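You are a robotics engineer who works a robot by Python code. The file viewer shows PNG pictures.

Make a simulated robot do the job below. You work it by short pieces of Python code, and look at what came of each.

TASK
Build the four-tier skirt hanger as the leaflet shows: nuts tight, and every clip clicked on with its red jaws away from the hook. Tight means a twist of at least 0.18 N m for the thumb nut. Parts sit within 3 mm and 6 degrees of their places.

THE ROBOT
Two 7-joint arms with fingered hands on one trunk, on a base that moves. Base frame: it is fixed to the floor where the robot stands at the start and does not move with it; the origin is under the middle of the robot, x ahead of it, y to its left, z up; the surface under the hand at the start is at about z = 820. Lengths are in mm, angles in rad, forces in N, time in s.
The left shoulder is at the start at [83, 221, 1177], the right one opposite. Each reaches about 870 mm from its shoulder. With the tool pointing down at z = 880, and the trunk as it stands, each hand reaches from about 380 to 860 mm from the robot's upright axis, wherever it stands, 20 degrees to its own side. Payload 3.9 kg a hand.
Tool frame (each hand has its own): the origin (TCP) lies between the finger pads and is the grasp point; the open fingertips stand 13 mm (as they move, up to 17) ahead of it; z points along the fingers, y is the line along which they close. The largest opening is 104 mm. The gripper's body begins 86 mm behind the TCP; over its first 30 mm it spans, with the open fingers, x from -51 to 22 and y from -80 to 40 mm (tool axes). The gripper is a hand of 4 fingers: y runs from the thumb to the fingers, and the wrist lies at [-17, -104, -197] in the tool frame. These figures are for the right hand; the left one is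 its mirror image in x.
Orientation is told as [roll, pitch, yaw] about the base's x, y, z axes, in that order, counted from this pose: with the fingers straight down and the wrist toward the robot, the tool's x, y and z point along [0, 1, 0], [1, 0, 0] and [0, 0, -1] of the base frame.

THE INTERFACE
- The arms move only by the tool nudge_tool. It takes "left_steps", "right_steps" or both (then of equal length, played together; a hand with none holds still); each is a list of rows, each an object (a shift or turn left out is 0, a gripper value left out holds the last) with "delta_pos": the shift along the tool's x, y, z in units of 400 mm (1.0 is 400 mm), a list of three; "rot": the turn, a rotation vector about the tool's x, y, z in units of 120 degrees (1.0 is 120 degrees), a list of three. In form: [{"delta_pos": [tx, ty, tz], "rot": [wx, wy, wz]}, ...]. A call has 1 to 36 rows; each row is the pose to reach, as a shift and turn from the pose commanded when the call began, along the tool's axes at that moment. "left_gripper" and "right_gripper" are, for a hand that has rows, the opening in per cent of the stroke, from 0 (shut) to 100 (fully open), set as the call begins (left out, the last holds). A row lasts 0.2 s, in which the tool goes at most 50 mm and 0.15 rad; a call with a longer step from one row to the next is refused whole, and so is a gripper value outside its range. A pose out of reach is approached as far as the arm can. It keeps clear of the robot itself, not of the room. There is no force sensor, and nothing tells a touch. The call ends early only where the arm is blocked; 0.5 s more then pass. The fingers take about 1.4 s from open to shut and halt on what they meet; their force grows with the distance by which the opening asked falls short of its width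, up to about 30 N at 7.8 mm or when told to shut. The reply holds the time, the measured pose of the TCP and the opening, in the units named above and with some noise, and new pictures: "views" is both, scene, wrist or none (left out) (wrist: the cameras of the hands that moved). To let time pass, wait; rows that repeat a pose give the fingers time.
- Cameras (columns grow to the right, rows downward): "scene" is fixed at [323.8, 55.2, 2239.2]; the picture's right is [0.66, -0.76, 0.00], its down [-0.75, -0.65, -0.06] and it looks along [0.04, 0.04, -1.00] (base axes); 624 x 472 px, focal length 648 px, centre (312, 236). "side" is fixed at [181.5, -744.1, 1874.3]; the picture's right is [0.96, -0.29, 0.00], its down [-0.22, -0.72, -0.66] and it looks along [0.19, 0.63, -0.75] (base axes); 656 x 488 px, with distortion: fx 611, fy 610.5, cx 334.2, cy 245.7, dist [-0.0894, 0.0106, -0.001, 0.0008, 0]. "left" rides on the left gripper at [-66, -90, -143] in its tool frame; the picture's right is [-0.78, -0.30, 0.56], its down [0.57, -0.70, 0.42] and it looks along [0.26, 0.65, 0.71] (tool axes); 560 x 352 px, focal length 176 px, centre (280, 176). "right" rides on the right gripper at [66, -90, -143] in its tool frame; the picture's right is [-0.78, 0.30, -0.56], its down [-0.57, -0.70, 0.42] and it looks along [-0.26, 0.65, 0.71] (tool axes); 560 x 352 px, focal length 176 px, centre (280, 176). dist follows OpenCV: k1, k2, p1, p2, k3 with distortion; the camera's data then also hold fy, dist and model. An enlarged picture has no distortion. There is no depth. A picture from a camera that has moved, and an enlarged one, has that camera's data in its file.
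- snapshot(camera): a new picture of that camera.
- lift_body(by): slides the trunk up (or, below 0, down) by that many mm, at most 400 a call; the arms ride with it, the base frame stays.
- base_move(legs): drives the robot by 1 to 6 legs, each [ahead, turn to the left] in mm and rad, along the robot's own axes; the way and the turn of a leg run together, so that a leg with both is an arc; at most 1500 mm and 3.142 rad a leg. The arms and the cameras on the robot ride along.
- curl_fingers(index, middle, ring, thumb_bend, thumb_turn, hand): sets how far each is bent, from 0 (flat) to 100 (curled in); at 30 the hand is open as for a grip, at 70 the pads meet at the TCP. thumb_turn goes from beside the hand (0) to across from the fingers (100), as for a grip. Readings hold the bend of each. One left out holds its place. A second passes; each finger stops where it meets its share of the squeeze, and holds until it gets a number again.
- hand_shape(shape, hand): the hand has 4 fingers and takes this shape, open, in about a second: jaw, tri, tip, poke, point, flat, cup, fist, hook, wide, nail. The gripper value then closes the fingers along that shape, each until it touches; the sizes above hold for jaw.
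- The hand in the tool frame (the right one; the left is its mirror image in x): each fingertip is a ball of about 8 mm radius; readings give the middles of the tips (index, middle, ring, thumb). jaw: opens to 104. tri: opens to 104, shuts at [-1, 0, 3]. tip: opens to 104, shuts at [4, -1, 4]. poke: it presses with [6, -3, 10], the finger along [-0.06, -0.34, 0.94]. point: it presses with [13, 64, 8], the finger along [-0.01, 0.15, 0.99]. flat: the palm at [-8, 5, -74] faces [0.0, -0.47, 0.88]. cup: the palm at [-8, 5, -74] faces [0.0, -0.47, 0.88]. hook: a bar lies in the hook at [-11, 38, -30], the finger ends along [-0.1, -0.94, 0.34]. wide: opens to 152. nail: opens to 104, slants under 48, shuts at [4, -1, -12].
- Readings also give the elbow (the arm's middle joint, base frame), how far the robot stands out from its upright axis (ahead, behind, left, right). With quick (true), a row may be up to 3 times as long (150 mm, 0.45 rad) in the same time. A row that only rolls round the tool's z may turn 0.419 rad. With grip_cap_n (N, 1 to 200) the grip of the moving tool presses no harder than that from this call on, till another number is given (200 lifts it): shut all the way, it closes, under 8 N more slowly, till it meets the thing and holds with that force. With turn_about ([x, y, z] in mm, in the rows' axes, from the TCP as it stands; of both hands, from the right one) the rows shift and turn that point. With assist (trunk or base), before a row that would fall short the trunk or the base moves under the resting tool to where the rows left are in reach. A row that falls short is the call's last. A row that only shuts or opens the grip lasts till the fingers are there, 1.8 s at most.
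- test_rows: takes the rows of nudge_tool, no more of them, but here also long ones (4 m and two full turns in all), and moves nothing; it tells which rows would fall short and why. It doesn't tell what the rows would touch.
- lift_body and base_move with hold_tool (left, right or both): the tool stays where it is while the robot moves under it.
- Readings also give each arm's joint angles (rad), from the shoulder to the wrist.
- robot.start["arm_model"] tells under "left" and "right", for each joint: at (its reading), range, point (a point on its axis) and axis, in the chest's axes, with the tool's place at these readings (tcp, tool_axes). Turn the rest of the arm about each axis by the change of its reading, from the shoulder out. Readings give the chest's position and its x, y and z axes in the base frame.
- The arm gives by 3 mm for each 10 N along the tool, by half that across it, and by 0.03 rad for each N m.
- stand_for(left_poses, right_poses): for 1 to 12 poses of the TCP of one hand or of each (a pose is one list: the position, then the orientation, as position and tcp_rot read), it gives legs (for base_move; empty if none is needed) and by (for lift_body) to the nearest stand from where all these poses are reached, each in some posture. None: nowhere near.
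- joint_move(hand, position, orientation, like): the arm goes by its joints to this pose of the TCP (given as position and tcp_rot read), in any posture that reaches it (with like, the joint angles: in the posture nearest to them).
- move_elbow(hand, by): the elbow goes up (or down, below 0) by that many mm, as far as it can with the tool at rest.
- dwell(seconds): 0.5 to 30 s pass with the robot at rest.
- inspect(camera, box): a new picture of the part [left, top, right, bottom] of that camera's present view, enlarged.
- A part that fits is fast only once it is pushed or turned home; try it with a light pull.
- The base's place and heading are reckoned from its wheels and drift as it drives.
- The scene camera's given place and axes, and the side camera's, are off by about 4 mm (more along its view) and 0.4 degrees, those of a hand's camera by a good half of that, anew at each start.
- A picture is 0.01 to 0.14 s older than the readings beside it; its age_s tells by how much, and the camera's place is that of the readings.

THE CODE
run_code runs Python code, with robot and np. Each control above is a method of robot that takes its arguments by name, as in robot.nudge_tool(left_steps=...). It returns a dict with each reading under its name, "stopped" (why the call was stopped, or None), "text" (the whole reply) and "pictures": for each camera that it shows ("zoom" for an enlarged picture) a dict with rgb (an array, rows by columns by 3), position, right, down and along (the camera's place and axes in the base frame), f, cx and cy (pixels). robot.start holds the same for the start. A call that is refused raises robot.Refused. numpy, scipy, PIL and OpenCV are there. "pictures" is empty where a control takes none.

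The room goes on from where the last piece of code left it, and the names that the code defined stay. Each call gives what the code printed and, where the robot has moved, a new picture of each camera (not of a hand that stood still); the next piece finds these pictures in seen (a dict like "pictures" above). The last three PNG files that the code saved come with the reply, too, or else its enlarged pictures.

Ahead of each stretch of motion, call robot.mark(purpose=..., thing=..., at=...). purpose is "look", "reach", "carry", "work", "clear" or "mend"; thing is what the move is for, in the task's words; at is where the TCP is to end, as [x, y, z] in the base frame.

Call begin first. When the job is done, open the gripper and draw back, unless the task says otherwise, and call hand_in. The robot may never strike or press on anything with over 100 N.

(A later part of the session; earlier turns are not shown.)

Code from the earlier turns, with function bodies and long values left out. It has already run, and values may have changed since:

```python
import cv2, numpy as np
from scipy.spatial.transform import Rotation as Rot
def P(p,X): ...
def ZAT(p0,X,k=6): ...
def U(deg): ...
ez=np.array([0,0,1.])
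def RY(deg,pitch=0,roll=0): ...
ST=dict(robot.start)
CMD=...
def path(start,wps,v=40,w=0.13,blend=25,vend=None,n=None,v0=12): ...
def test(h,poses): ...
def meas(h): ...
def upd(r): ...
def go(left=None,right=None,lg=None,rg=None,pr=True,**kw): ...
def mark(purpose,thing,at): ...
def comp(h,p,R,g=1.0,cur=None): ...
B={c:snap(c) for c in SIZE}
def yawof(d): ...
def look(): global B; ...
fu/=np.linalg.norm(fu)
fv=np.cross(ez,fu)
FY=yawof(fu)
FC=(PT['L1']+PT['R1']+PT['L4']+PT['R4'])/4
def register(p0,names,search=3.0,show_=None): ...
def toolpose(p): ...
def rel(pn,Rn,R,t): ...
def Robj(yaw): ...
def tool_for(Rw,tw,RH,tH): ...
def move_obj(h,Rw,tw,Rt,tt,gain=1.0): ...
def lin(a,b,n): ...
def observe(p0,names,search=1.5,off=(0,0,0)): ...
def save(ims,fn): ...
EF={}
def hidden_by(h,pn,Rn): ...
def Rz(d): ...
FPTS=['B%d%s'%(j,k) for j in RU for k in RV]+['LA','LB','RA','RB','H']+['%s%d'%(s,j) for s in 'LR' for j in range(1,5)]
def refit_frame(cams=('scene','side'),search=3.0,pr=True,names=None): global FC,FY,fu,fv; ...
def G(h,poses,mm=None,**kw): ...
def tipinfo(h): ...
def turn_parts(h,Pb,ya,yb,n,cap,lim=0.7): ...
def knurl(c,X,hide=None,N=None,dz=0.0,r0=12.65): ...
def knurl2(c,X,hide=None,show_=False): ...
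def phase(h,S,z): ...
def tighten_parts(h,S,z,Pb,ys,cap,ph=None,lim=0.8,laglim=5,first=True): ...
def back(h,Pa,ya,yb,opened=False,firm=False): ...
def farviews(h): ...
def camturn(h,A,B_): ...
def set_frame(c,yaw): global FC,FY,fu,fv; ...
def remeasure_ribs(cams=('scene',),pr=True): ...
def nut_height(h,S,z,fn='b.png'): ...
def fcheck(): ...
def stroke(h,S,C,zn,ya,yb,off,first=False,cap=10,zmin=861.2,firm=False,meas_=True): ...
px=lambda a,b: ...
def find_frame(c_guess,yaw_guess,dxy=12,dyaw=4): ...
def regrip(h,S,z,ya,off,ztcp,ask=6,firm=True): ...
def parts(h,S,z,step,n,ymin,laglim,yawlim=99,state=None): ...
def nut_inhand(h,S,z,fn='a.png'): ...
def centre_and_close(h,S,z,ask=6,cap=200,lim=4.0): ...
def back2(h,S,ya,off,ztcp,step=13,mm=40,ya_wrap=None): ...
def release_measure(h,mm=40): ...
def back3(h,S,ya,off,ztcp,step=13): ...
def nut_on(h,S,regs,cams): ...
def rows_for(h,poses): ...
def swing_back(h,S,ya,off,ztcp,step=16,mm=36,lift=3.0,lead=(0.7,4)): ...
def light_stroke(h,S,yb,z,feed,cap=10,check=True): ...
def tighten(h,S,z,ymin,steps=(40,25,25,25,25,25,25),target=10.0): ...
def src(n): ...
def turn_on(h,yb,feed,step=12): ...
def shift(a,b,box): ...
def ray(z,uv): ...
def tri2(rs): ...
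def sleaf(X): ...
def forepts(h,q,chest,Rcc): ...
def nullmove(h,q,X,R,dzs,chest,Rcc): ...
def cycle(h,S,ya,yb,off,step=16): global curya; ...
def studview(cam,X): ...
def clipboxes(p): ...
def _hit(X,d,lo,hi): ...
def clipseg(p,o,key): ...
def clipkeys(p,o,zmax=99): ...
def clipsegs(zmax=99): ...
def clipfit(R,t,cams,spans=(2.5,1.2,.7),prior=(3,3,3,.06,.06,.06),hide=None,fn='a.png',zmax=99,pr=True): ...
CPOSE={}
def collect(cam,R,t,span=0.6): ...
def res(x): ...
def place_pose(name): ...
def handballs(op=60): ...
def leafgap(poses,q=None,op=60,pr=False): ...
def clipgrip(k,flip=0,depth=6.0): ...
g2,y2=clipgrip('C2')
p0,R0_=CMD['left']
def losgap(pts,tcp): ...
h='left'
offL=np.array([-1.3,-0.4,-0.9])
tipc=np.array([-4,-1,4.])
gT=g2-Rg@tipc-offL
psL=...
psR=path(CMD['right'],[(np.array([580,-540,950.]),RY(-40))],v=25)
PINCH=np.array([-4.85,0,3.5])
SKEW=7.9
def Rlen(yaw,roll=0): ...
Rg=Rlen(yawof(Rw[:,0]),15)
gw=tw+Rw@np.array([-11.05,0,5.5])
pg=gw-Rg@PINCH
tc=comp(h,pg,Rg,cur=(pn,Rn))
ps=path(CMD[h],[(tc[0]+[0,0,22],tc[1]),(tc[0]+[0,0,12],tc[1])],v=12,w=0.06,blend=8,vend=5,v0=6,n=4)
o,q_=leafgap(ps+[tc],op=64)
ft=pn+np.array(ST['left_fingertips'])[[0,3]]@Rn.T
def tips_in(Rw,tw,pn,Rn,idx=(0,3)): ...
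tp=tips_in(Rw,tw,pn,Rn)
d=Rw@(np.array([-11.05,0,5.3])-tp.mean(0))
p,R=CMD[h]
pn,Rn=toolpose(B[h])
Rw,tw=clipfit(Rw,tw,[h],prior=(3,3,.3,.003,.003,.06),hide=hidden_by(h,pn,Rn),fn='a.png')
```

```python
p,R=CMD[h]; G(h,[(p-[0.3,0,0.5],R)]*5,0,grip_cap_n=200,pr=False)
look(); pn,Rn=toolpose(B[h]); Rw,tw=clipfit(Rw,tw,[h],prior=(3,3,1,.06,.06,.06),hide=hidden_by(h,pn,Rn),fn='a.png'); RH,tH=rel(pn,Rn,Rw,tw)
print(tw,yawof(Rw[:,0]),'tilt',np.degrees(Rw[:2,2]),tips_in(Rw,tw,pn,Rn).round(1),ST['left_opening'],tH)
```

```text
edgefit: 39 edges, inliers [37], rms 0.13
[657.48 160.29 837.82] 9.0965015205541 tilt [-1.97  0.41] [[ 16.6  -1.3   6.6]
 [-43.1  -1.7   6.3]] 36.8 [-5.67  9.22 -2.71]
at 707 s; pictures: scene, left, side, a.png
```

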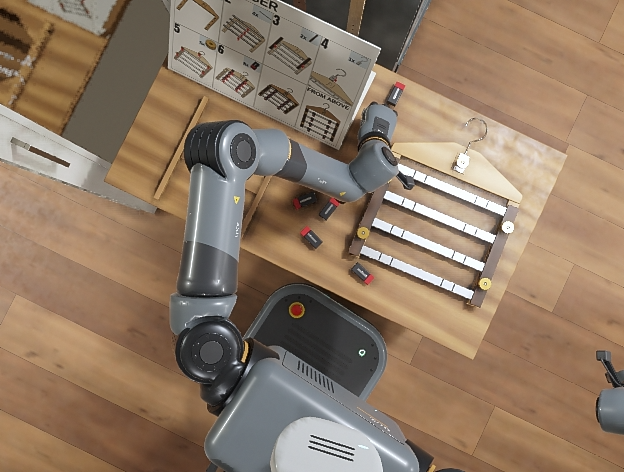

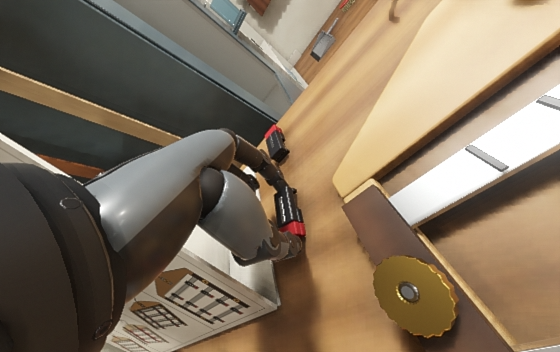

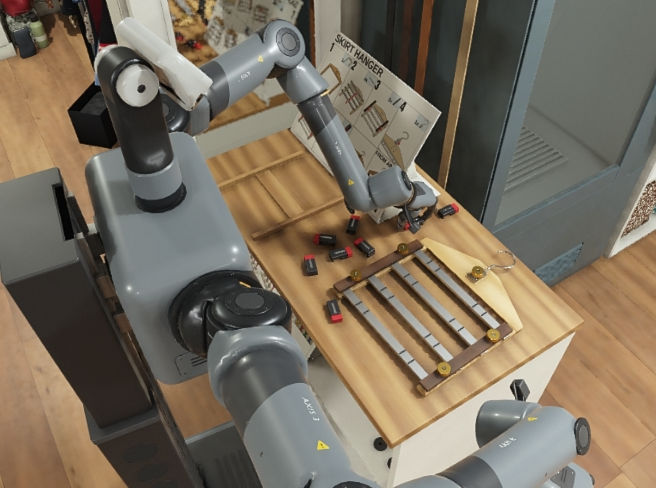

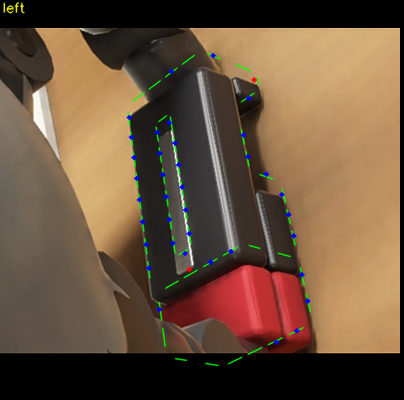

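```python
open('lib23.py','w').write('''
def clipfit2(R,t,cams,hide,shifts=((0,0,0),(-3,0,0),(3,0,0)),prior=(4,4,3,.08,.08,.08),fn='a.png',zmax=99,pr=True):
    best=None
    for s in shifts:
        try: R_,t_=clipfit(R,t+R@np.array(s,float),cams,prior=prior,hide=hide,fn=None,pr=False,zmax=zmax)
        except Exception as e: continue
        sc=sum(EF['n'])*(1-EF['rms'])
        if best is None or sc>best[0]: best=(sc,R_,t_)
    return clipfit(best[1],best[2],cams,spans=(.9,.6),prior=prior,hide=hide,fn=fn,pr=pr,zmax=zmax)
def hidden_tip(pn,Rn):
    ft=np.array(ST['left_fingertips']); a=ft[0]; b=a+[0,12,-14]; c=np.array([a[0],max(b[1]+5,42),-45]); caps=[(a,b,7.5),(b,c,10),(c,np.array([a[0],38,-90]),10)]
    a=ft[3]; b=a+[0,-14,-15]; caps+=[(a,b,8.5),(b,np.array([0,-54,-45.]),12),(np.array([0,-54,-45.]),np.array([5,-45,-95.]),17),(np.array([0,-40,-105.]),np.array([0,20,-100.]),22),(np.array([30,-40,-105.]),np.array([30,25,-95.]),22)]
    for k in(1,2): caps+=[(ft[k],np.array([ft[k][0],40,-45.]),10),(np.array([ft[k][0],40,-45.]),np.array([ft[k][0],38,-90.]),10)]
    caps+=[(np.array([17,-55,-130.]),np.array([17,-104,-197.]),40)]
    C=np.vstack([np.c_[np.linspace(a,b,6),np.full(6,r)] for a,b,r in caps]); Cw=pn+C[:,:3]@Rn.T
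    def hide(o,X):
        d=o-X; L=np.linalg.norm(d); d=d/L; s_=(Cw-X)@d; dist=np.linalg.norm(Cw-X-s_[:,None]*d,axis=1); return bool(((s_>0)&(s_<L)&(dist<C[:,3])).any())
    return hide
''')
exec(open('lib23.py').read())
Rw,tw=clipfit2(Robj(10),np.array([656,159.8,836.9]),[h,'side'],hidden_tip(pn,Rn)); RH,tH=rel(pn,Rn,Rw,tw)
print(tw,yawof(Rw[:,0]),'tilt',np.degrees(Rw[:2,2]),tips_in(Rw,tw,pn,Rn).round(1),ST['left_opening'],tH)
```

```text
edgefit: 77 edges, inliers [47, 30], rms 0.13
[654.37 159.39 838.21] 7.948934433609014 tilt [-1.19  0.62] [[ 19.7  -2.1   7.2]
 [-39.9  -1.3   6.1]] 36.8 [-5.38  6.   -3.15]
at 707 s; pictures: a.png
```

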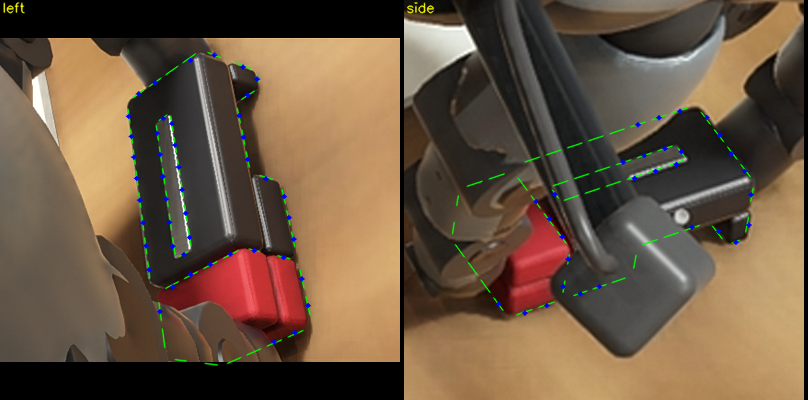

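```python
PL='R1'
def clip_hover(PL,up=11.0,off=np.array([-0.5,-0.8,-1.0])):
    Rt,tt=place_pose(PL); p,R=tool_for(Rt,tt+[0,0,up],RH,tH); return p-off,R
th=clip_hover(PL,12); p0,R0_=CMD[h]
ps=path(CMD[h],[(p0+[0,-4,55],R0_),(th[0]+[0,15,32],th[1]),(th[0]+[0,0,10],th[1]),th],v=40,blend=20,vend=5,v0=7)
o,q_=leafgap(ps,op=50); print(len(ps),o[:,0].min().round(),o[:,2].min().round(),o[:,3].min().round(2),q_.round(2)); print(test(h,ps)['text'][:100])
mark('carry','clip',th[0]-[0,0,12])
G(h,ps+[ps[-1]])
RIBS=[n for n in FPTS if n[0]=='B']
def clip_measure(PL,cams=('left','side','scene'),shifts=((0,0,0),),fn='a.png',regs=None,prior=(3,3,3,.06,.06,.06),guess=None,frame=True):
    global Rw,tw,RH,tH,pn,Rn
    look()
    if frame: refit_frame(names=regs or RIBS,pr=False)
    pn,Rn=register(B[h],regs or RIBS,3.0); hide=hidden_tip(pn,Rn) if ST['left_shape']=='tip' else hidden_by(h,pn,Rn)
    R_,t_=guess or (Rn@RH,pn+Rn@tH)
    Rw,tw=clipfit2(R_,t_,list(cams),hide,shifts=shifts,fn=fn,prior=prior); RH,tH=rel(pn,Rn,Rw,tw); Rt,tt=place_pose(PL)
    e=(tw-tt)@np.c_[fu,fv,ez]; a=np.degrees(Rot.from_matrix(Rw@Rt.T).as_rotvec()@np.c_[fu,fv,ez])
    print(' clip-place (u,v,z)',e.round(2),'rot',a.round(1),'| in hand',tH.round(1),'| tcp-cmd',(pn-CMD[h][0]).round(1),'op',ST['left_opening'],'| frame',FC[:2].round(1),round(FY,2)); return e,a
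clip_measure(PL,shifts=((0,0,0),(-2,0,0),(2,0,0)))
```

```text
12 17.0 122.0 0.4 [ 1.53  0.08 -1.91  1.22  1.06 -1.4   1.97]
every row is in reach
left fingertips at the last pose, as now bent (base frame): [[697.0, -115.0, 8
t=709.8 left [ 670.9 -121.2  858.8] rpy [13.75 -2.86 29.28] | meas-cmd [-1.76 -1.03 -0.58] mrad [-1.41  2.1  -4.34] | open 37.3
 reg [-0.63  0.22 -0.01] [-0.16  0.58  0.54] res [0.12 0.06 0.15]
 edgefit: 63 edges, inliers [49, 6, 8], rms 0.14
 clip-place (u,v,z) [ 0.25 -0.4  11.63] rot [-0.5 -1.9  2.2] | in hand [-5.7  6.8 -1.7] | tcp-cmd [-0.8 -1.5  0. ] op 37.3 | frame [565.4 -85.4] 18.32
at 710 s; pictures: scene, left, side, a.png
```

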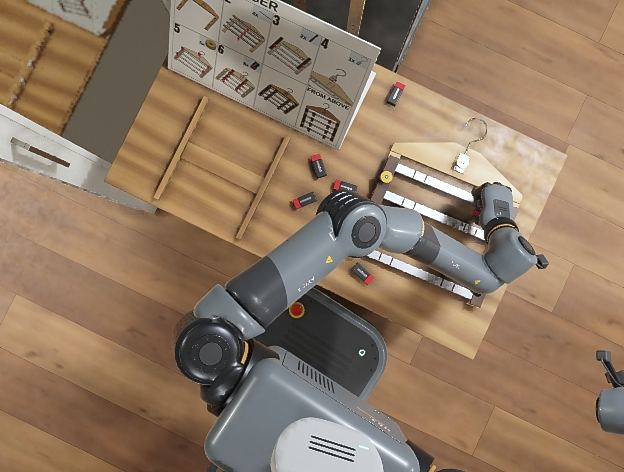

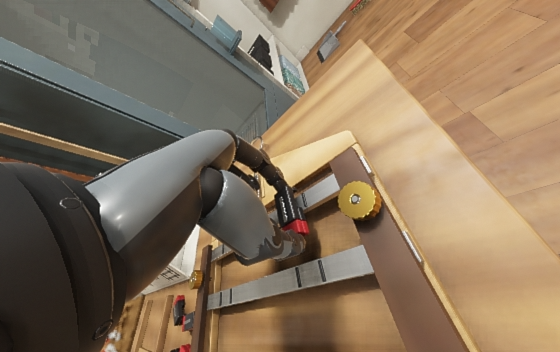

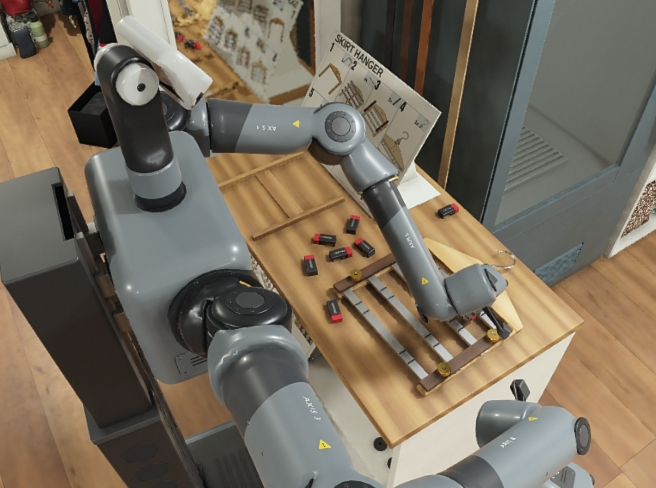

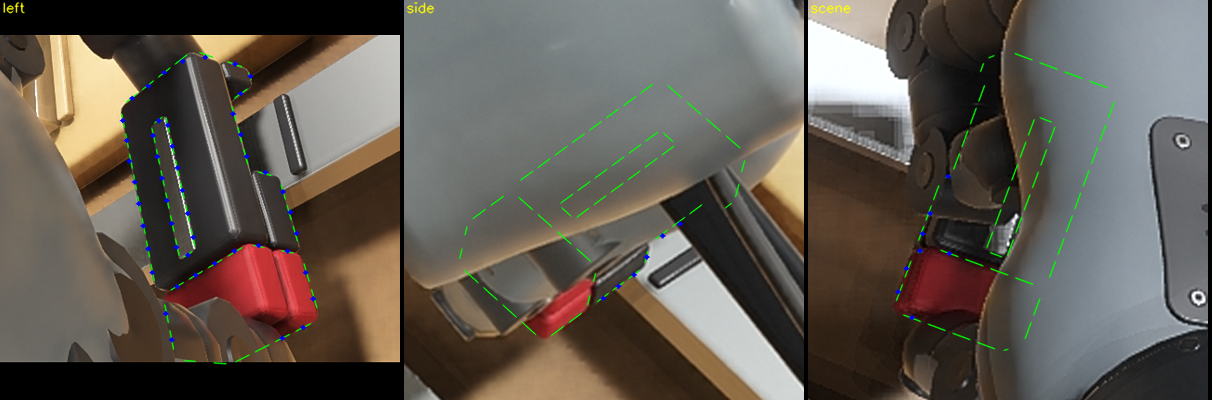

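```python
def clip_align(PL,up,gain=0.9,n=2):
    Rt,tt=place_pose(PL); t1=move_obj(h,Rw,tw,Rt,tt+[0,0,up],gain=gain); G(h,lin(CMD[h],t1,n)+[t1],pr=False)
def railview(PL,cam='left',k=6):
    Rt,tt=place_pose(PL); z=ZAT(B[cam],tt-[0,0,5],k=k); im=cv2.resize(z['rgb'],None,fx=1.5,fy=1.5,interpolation=cv2.INTER_CUBIC); c=np.r_[tt[:2],840.8]
    def pl(W,col): cv2.polylines(im,[np.round((P(z,W)*1.5-.5)*8).astype(np.int32)],False,col,1,cv2.LINE_AA,3)
    ex,ey=Rt[:,0],Rt[:,1]
    for s in(-9,9):
        for a in np.arange(-50,50,8): pl(np.array([c+ex*s+ey*a,c+ex*s+ey*(a+3)]),(0,255,0))
    for s in(-1,1): pl(np.array([c+ex*a+ey*s*b+[0,0,.8] for a,b in((-8,11.7),(8,11.7),(8,14.7),(-8,14.7),(-8,11.7))]),(255,0,255))
    return im
clip_align(PL,9.0)
e,a=clip_measure(PL,cams=('left',),fn=None); print([o['name'] for o in observe(B[h],RIBS,3.0)])
save(EF['ims']+[railview(PL)],'a.png')
```

```text
reg [ 0.14 -0.25 -0.01] [-1.11 -0.4   0.04] res [0.13 0.11 0.1 ]
 edgefit: 49 edges, inliers [49], rms 0.11
 clip-place (u,v,z) [-0.36 -0.13  8.25] rot [0.1 0.2 1. ] | in hand [-5.6  6.8 -1.6] | tcp-cmd [-1.1 -1.8 -0.8] op 37.3 | frame [565.4 -85.4] 18.32
['B1d', 'B2c', 'B2d']
at 710 s; pictures: scene, left, side, a.png
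```

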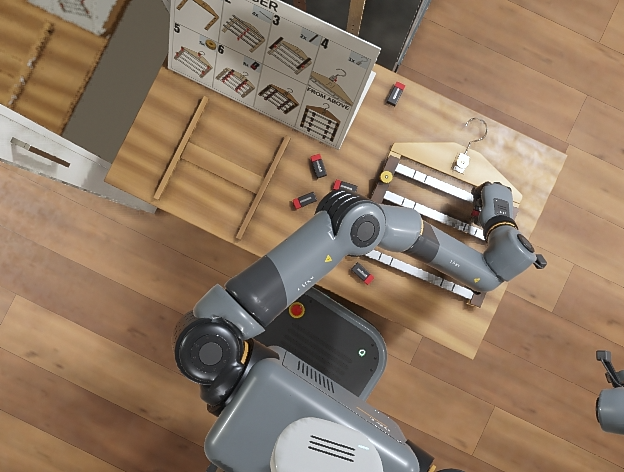

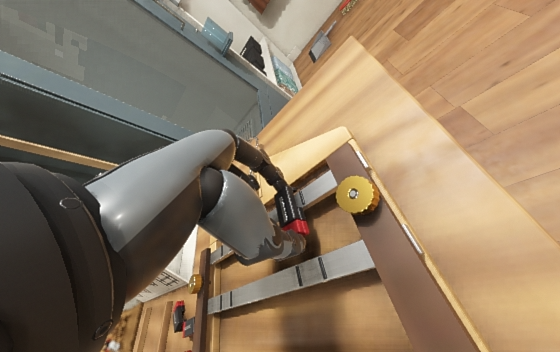

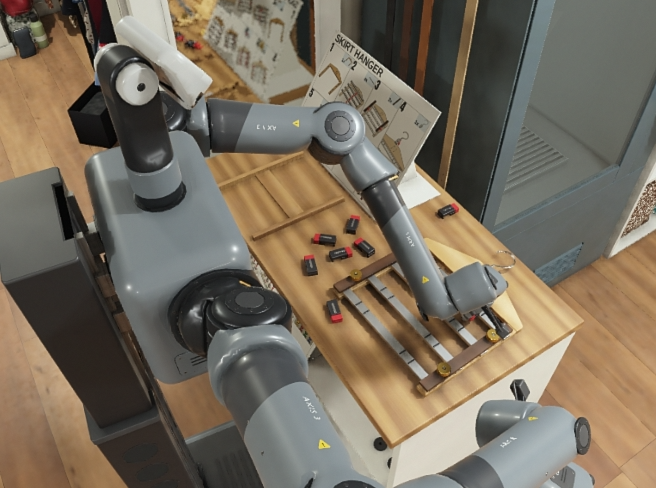

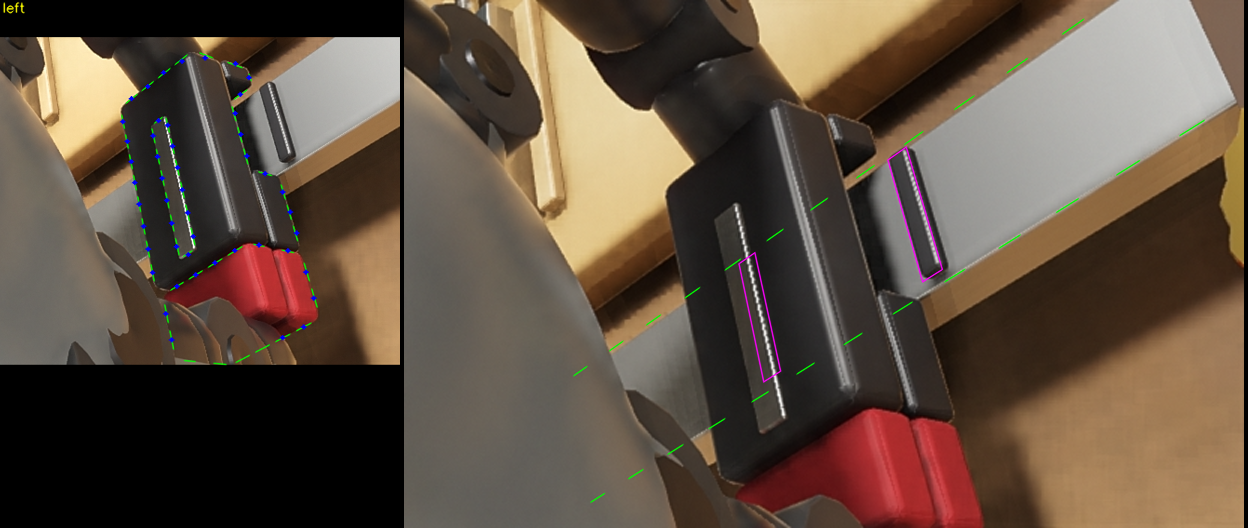

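```python
mark('work','clip',CMD[h][0]-[0,0,10])
Rt,tt=place_pose(PL); t1=move_obj(h,Rw,tw,Rt,np.r_[tt[:2],tw[2]],gain=0.8)
G(h,[(t1[0]-[0,0,dz],t1[1]) for dz in(0.8,2.5,4.5)],pr=False)
ims=[]; e,a=clip_measure(PL,cams=('left',),fn=None); print('  ',ST['left_fingertips'][0],ST['left_fingertips'][3]); ims.append(railview(PL))
if e[2]<5.0:
    p,R=CMD[h]; G(h,[(p-[0,0,dz],R) for dz in(2,4)],pr=False)
    e,a=clip_measure(PL,cams=('left',),fn=None); print('  ',ST['left_fingertips'][0],ST['left_fingertips'][3]); ims.append(railview(PL))
save(ims,'a.png')
```

```text
reg [0.1 0.1 0.9] [-0.95  0.85  1.15] res [0.28 0.08 0.14]
 edgefit: 49 edges, inliers [49], rms 0.10
 clip-place (u,v,z) [-0.31 -0.08  4.14] rot [ 0.6  0.8 -1.2] | in hand [-5.5  6.6 -2.1] | tcp-cmd [-1.2 -1.7 -0.9] op 36.7 | frame [565.4 -85.4] 18.32
   [-9.1, 25.3, 4.4] [1.1, -32.8, 3.3]
 reg [-0.56  0.65  0.03] [0.66 1.96 0.22] res [0.09 0.1 ]
 edgefit: 48 edges, inliers [48], rms 0.13
 clip-place (u,v,z) [-0.22 -0.18  2.36] rot [ 3.4  0.3 -1.2] | in hand [-5.7  6.4 -2.5] | tcp-cmd [-1.  -1.4  0.9] op 36.7 | frame [565.4 -85.4] 18.32
   [-9.1, 25.3, 4.4] [1.1, -32.8, 3.3]
at 713 s; pictures: scene, left, side, a.png
```

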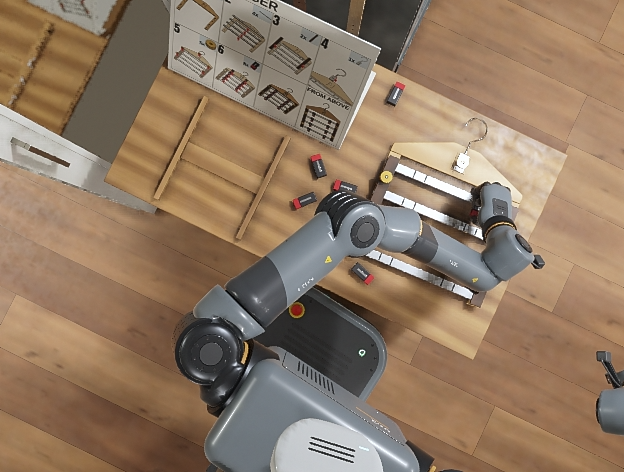

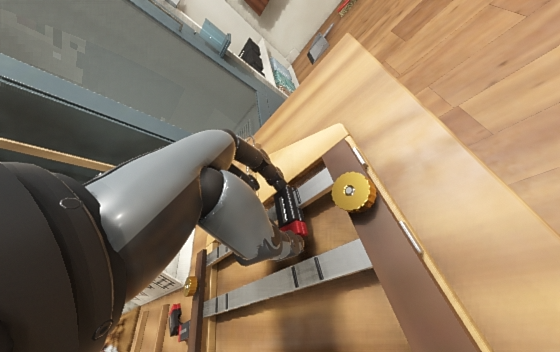

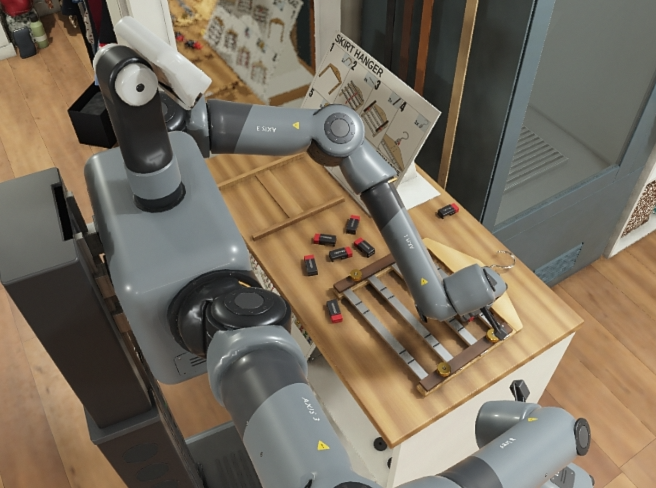

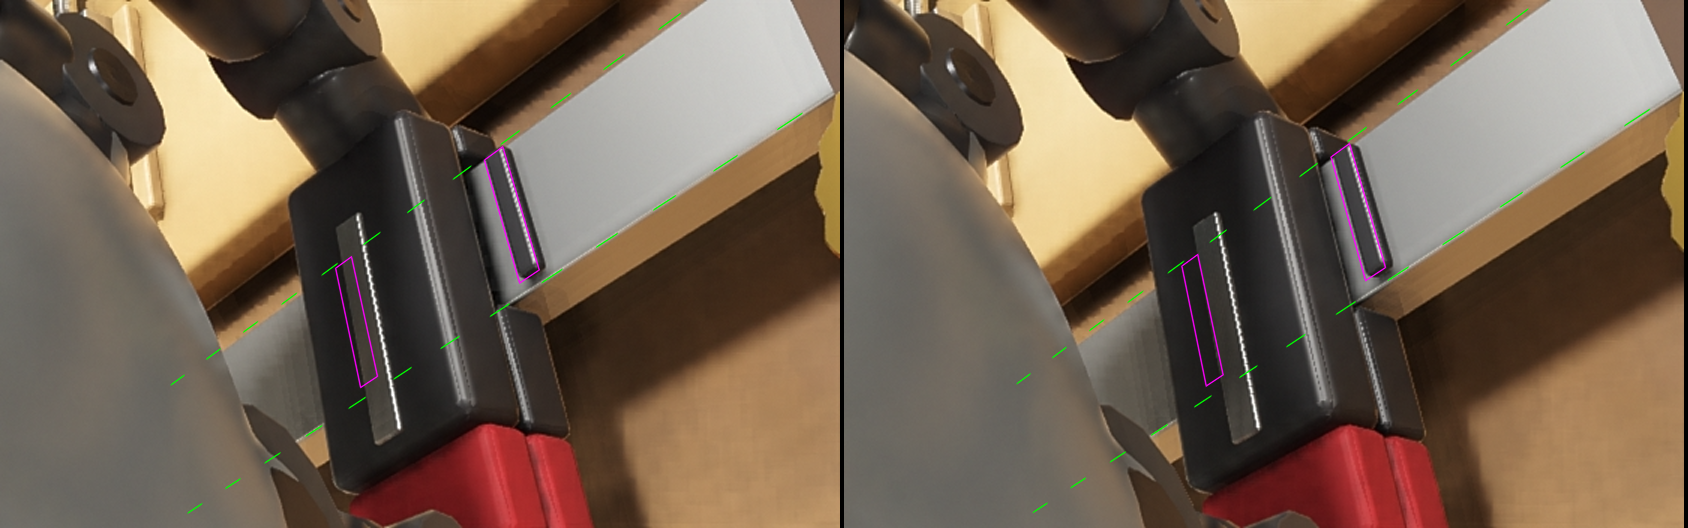

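```python
print(ST['time'],CMD[h][0],meas(h)[0])
e,a=clip_measure(PL,cams=('left','scene','side'),fn='a.png')
```

```text
712.8 [ 672.72 -119.34  848.72] [ 672.  -121.   848.8]
 reg [-0.56  0.65  0.03] [0.66 1.96 0.22] res [0.09 0.1 ]
 edgefit: 64 edges, inliers [48, 9, 7], rms 0.15
 clip-place (u,v,z) [0.23 0.53 1.65] rot [ 3.4 -0.3 -1.5] | in hand [-5.3  6.9 -1.7] | tcp-cmd [-1.  -1.4  0.9] op 36.7 | frame [565.4 -85.4] 18.32
at 713 s; pictures: a.png
```

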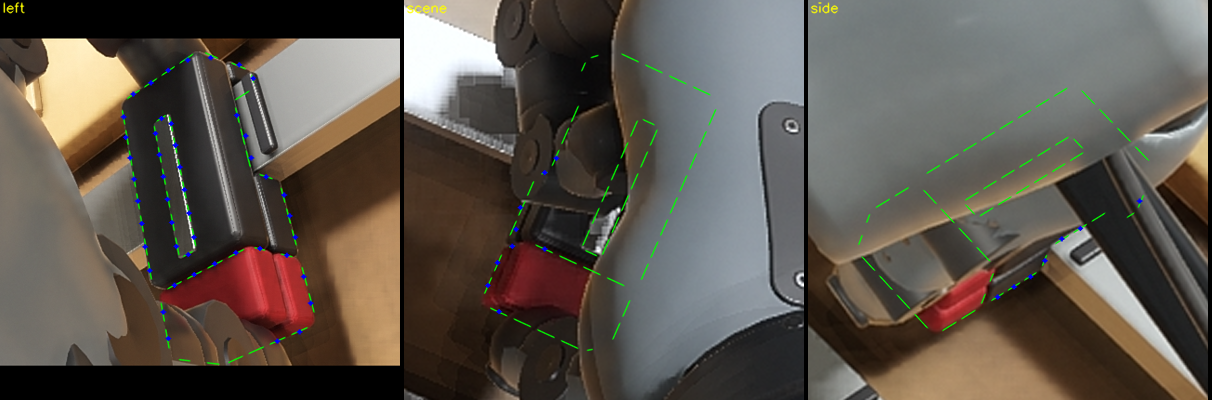

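```python
ims=[]
for i in range(3):
    p,R=CMD[h]; d=np.array([0,0,-2.0])-fv*(0.5 if i==0 else 0)
    G(h,[(p+d,R)],pr=False)
    e,a=clip_measure(PL,cams=('left','scene','side'),fn=None); print('  ',ST['left_fingertips'][0],ST['left_fingertips'][3],meas(h)[0]-CMD[h][0]); ims.append(railview(PL)[:,200:800])
    if e[2]<0.3: break
save(ims,'a.png')
```

```text
reg [ 0.52 -0.29  0.16] [-1.09 -1.61  1.28] res [0.19 0.07 0.18]
 edgefit: 63 edges, inliers [47, 9, 7], rms 0.12
 clip-place (u,v,z) [0.24 0.41 1.5 ] rot [ 4.9 -0.7 -1.4] | in hand [-5.3  6.8 -1.8] | tcp-cmd [-1.  -0.8  2.6] op 36.7 | frame [565.5 -85.3] 18.34
   [-9.1, 25.3, 4.4] [1.1, -32.8, 3.3] [-0.78  0.31  2.48]
 reg [ 0.64 -0.28  0.11] [-1.05 -1.06  0.86] res [0.19 0.07 0.18]
 edgefit: 60 edges, inliers [46, 8, 6], rms 0.12
 clip-place (u,v,z) [0.26 0.36 1.34] rot [ 5.3 -1.1 -1.7] | in hand [-5.2  6.8 -1.9] | tcp-cmd [-0.8 -1.   4.3] op 37.0 | frame [565.5 -85.3] 18.34
   [-9.1, 25.3, 4.4] [1.1, -32.8, 3.3] [-0.78  0.11  4.18]
 reg [ 0.07 -0.46  0.49] [-1.41 -0.43  1.28] res [0.22 0.08 0.12]
 edgefit: 62 edges, inliers [46, 10, 6], rms 0.13
 clip-place (u,v,z) [0.12 0.2  1.39] rot [ 5.4 -1.2 -1.9] | in hand [-5.   6.5 -2.2] | tcp-cmd [-0.7 -1.   6. ] op 37.4 | frame [565.5 -85.3] 18.35
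   [-9.1, 25.3, 4.4] [0.9, -33.9, 3.0] [-1.38 -1.49  5.88]
at 714 s; pictures: scene, side, a.png
```

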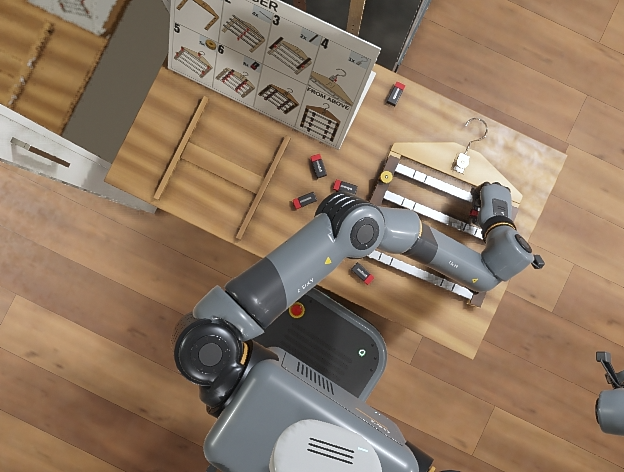

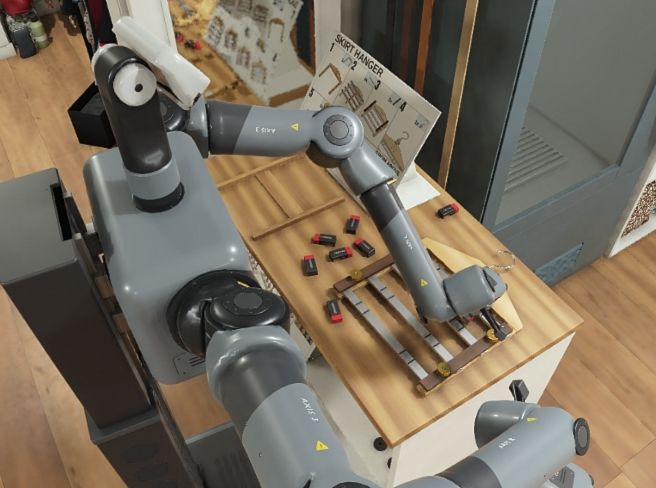

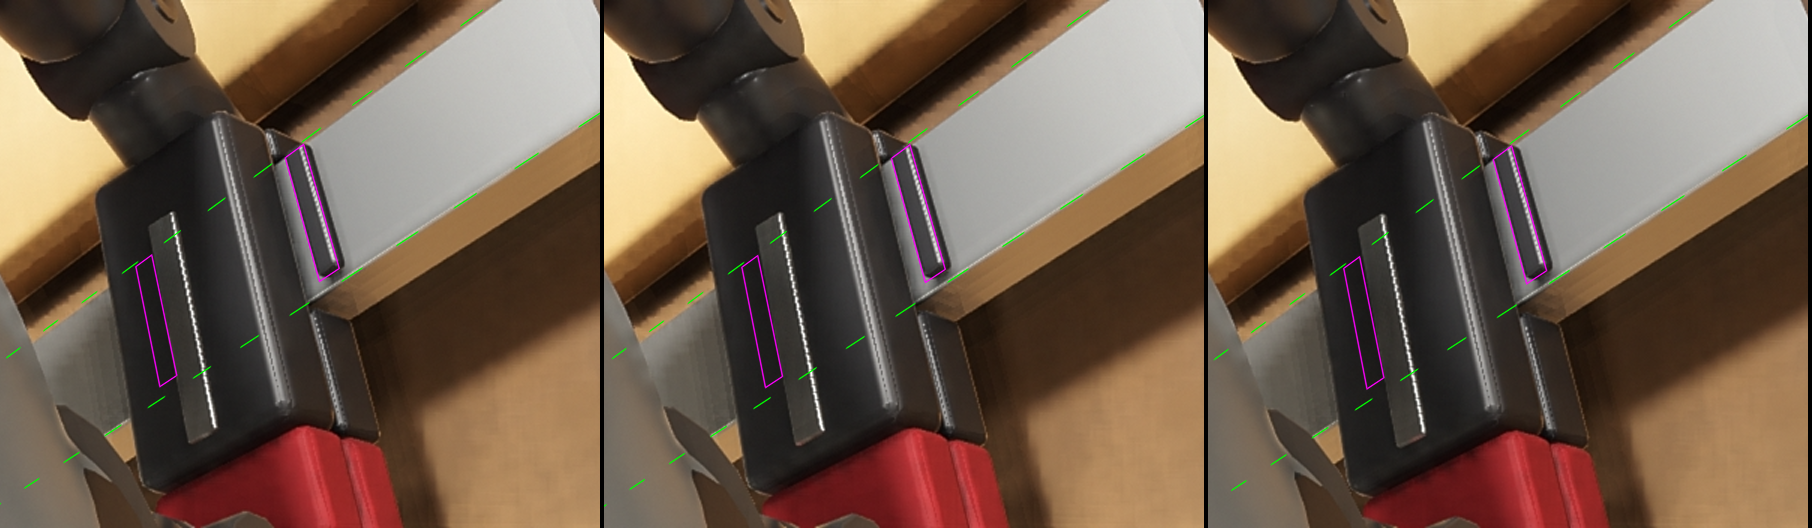

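```python
p,R=CMD[h]; piv=tw+Rw@np.array([0,0,7.7])+[0,0,-6.8]
Rm=Rot.from_rotvec(np.radians(-2.0)*fu+np.radians(1.0)*ez).as_matrix()
p1=p+[0,0,7.2]; piv=piv+[0,0,7.2]; p2=Rm@(p1-piv)+piv-fv*1.0
G(h,[(p+[0,0,4],R),(p1,R),(p2,Rm@R),(p2,Rm@R)],pr=False)
ims=[]
e,a=clip_measure(PL,cams=('left','scene','side'),fn=None); print('  slab bottom v',((tw+Rw@np.array([0,0,7.7]))-place_pose(PL)[1])@fv); ims.append(railview(PL)[:,200:800])
save(ims+EF['ims'],'a.png')
```

```text
reg [ 0.2   0.26 -0.04] [-0.05 -0.61 -0.48] res [0.09 0.08]
 edgefit: 68 edges, inliers [48, 8, 12], rms 0.15
 clip-place (u,v,z) [-0.41 -0.49  1.77] rot [-0.5 -0.6 -0.6] | in hand [-5.3  6.6 -1.8] | tcp-cmd [-1.4 -1.1 -0.3] op 37.2 | frame [565.5 -85.3] 18.34
  slab bottom v -0.554885766297593
at 716 s; pictures: scene, side, a.png
```

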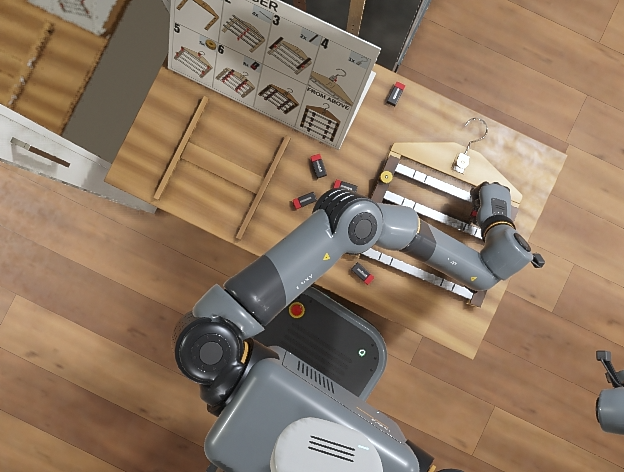

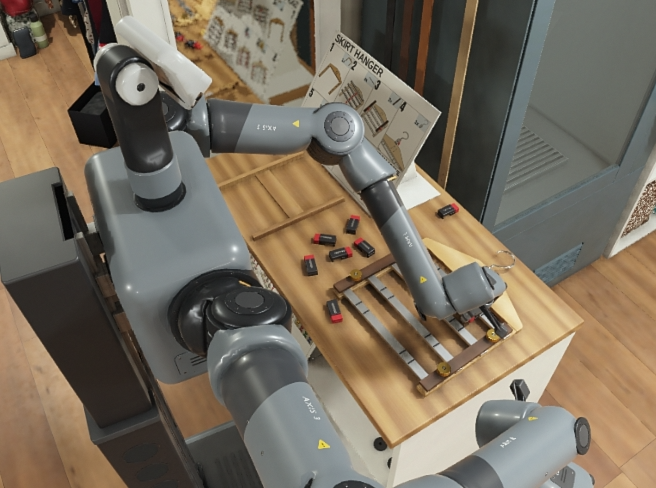

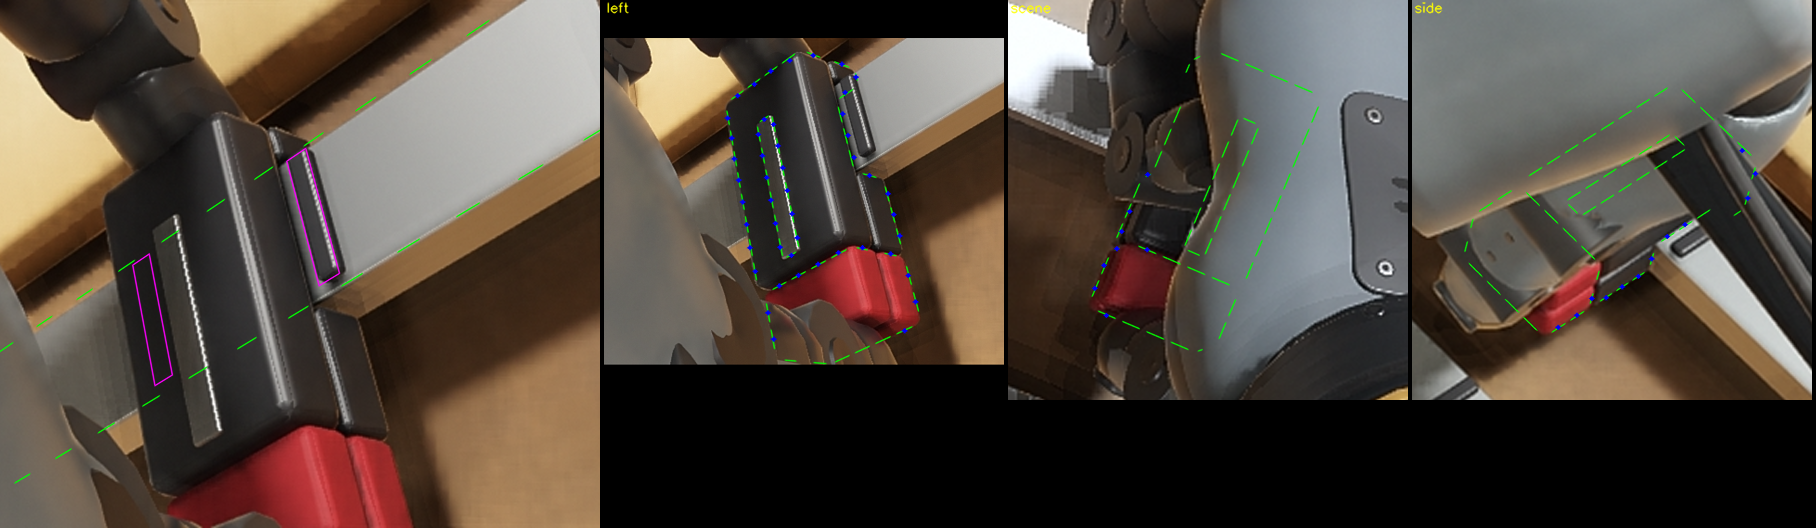

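```python
ims=[]
for i,dz in enumerate((2.5,2.5,2.5)):
    p,R=CMD[h]; G(h,[(p-[0,0,dz],R)],pr=False)
    e,a=clip_measure(PL,cams=('left','scene','side'),fn=None); print('  ',meas(h)[0]-CMD[h][0]); ims.append(railview(PL)[:,200:800])
    if abs(a[0])>3: break
save(ims,'a.png')
```

```text
reg [-1.32 -0.71 -0.83] [-0.36 -0.48  0.97] res [0.05 0.11]
 edgefit: 67 edges, inliers [48, 8, 11], rms 0.15
 clip-place (u,v,z) [-0.06 -0.51  0.32] rot [ 0.3 -0.3 -0.1] | in hand [-5.2  6.7 -1.8] | tcp-cmd [-1.1 -1.2  0.7] op 37.2 | frame [565.4 -85.3] 18.34
   [-1.27 -0.65  0.53]
 reg [-1.24 -0.67 -0.8 ] [-1.62 -0.41  1.07] res [0.02 0.09]
 edgefit: 68 edges, inliers [48, 8, 12], rms 0.15
 clip-place (u,v,z) [-0.09 -0.46  0.33] rot [-0.1 -0.5 -0.1] | in hand [-4.9  6.7 -2.1] | tcp-cmd [-1.  -1.4  2.9] op 37.2 | frame [565.4 -85.3] 18.33
   [-1.17 -0.85  2.73]
 reg [-0.54  0.46 -0.7 ] [-1.62  0.59  0.19] res [0.09 0.1 ]
 edgefit: 67 edges, inliers [47, 9, 11], rms 0.17
 clip-place (u,v,z) [-0.07 -0.18 -0.04] rot [ 0.1 -0.4  0.4] | in hand [-4.6  6.6 -2.5] | tcp-cmd [-0.9 -1.2  4.5] op 37.2 | frame [565.5 -85.3] 18.33
   [-0.07 -0.65  3.53]
at 717 s; pictures: scene, side, a.png
```

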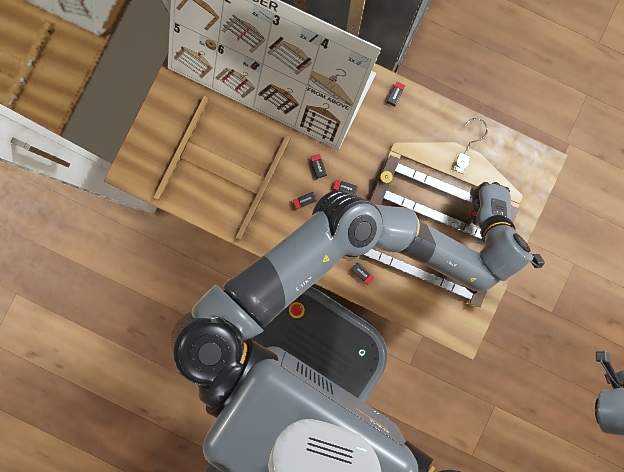

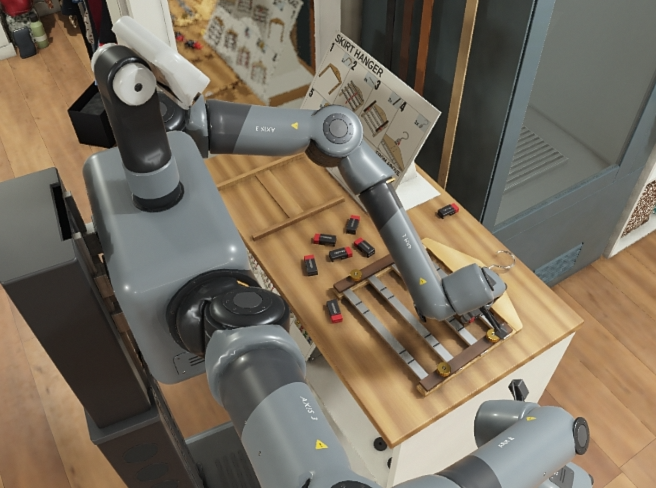

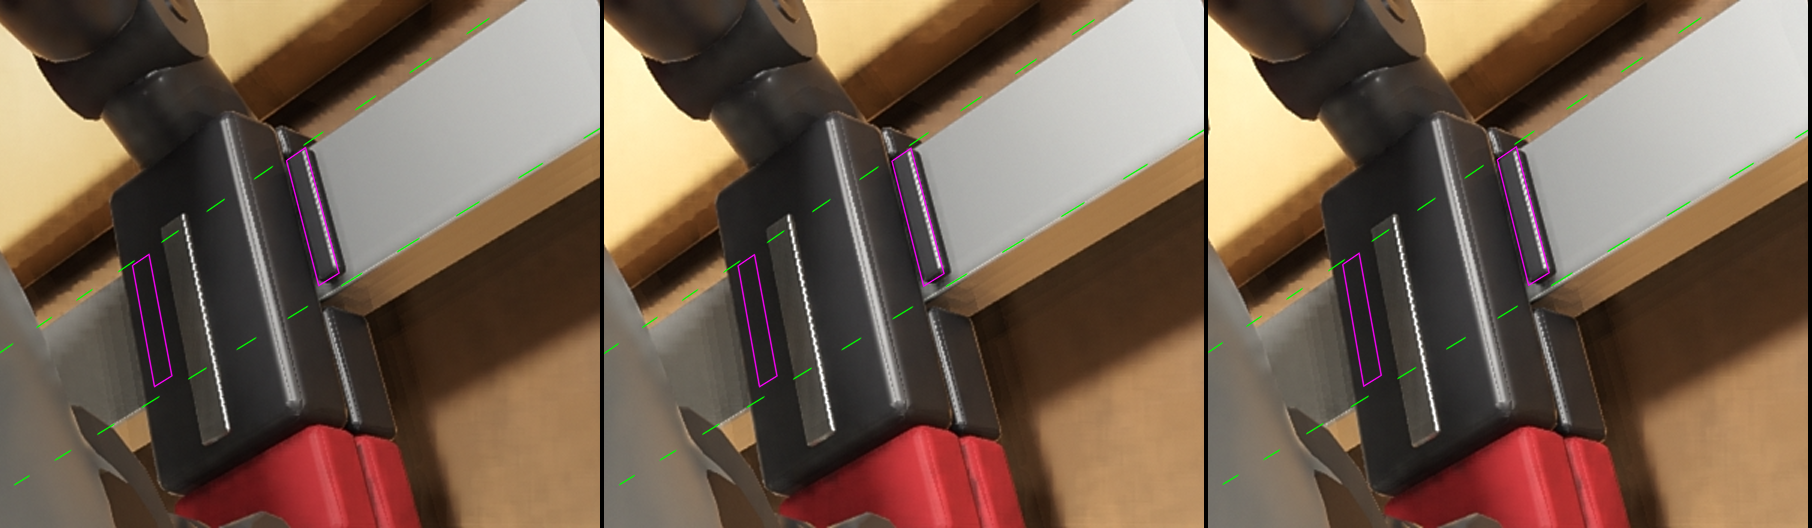

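```python
p,R=CMD[h]; G(h,[(p+[0,0,dz],R) for dz in(3.5,6.5,8.5,8.5)],pr=False)
im0=ims[-1]
e,a=clip_measure(PL,cams=('left',),fn=None,frame=False,shifts=((0,0,0),(0,0,2))); print('  meas-cmd',meas(h)[0]-CMD[h][0],'tcp z',meas(h)[0][2],'registered',pn[2])
save([im0,railview(PL)[:,200:800]],'a.png')
```

```text
reg [-0.23 -0.78  0.6 ] [-1.81  0.25  0.08] res [2.1  0.03 0.21]
 edgefit: 49 edges, inliers [49], rms 0.13
 clip-place (u,v,z) [-0.1  -1.27  1.07] rot [ 0.3 -0.3  0.2] | in hand [-5.4  6.9 -1.4] | tcp-cmd [-1.1 -1.9 -1.6] op 37.5 | frame [565.5 -85.3] 18.33
  meas-cmd [-1.87 -2.15 -2.67] tcp z 848.1 registered 849.2096603392799
at 718 s; pictures: scene, side, a.png
```

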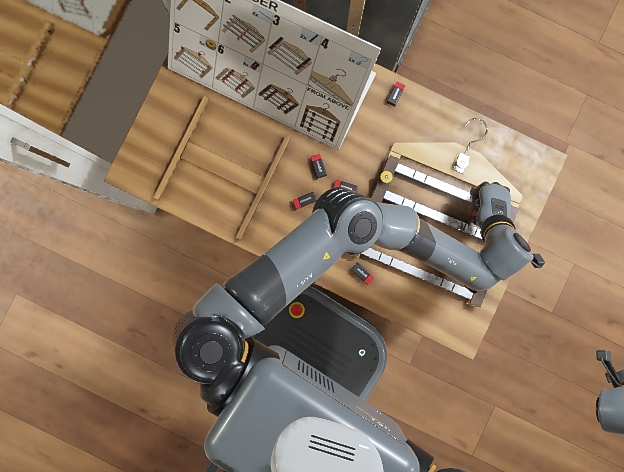

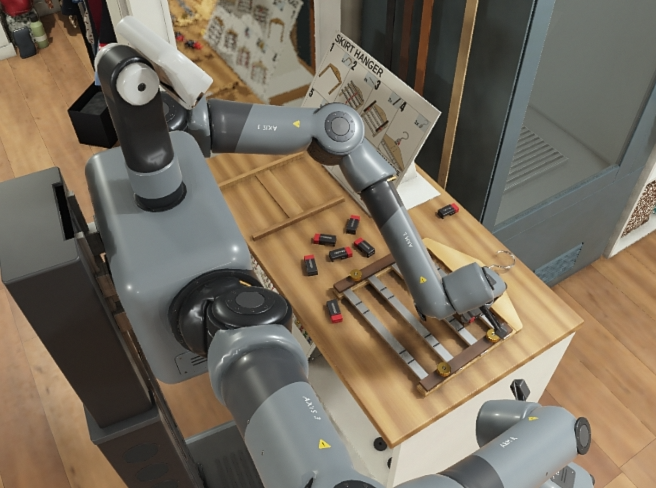

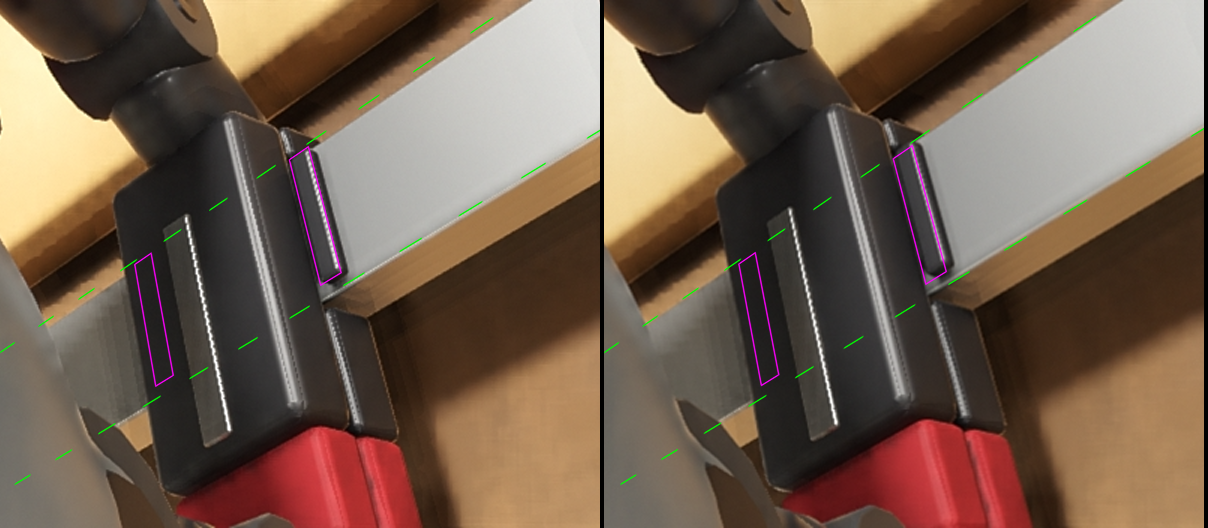

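```python
DONE={'R1':'C2'}
p,R=CMD[h]; d=fu*22
mark('mend','frame',p+d)
G(h,[(p+d*s-[0,0,z],R) for s,z in((.06,1.0),(.28,1.3),(.58,1.5),(.86,2.0),(1,2.6))],pr=False)
look(); set_guess=FC[:2]+d[:2]; find_frame(set_guess,FY,dxy=8,dyaw=4)
print(FC,FY, meas(h)[0]-CMD[h][0])
```

```text
frame moved [-0.11 -0.01 -0.02] inliers 19/19 now [582.2 -86.7] 21.54
[582.22 -86.68 832.77] 21.536495035227677 [-2.86 -1.77 -0.77]
at 719 s; pictures: scene, left, side, 10480_zoom.png, 10481_zoom.png, 10482_zoom.png
```

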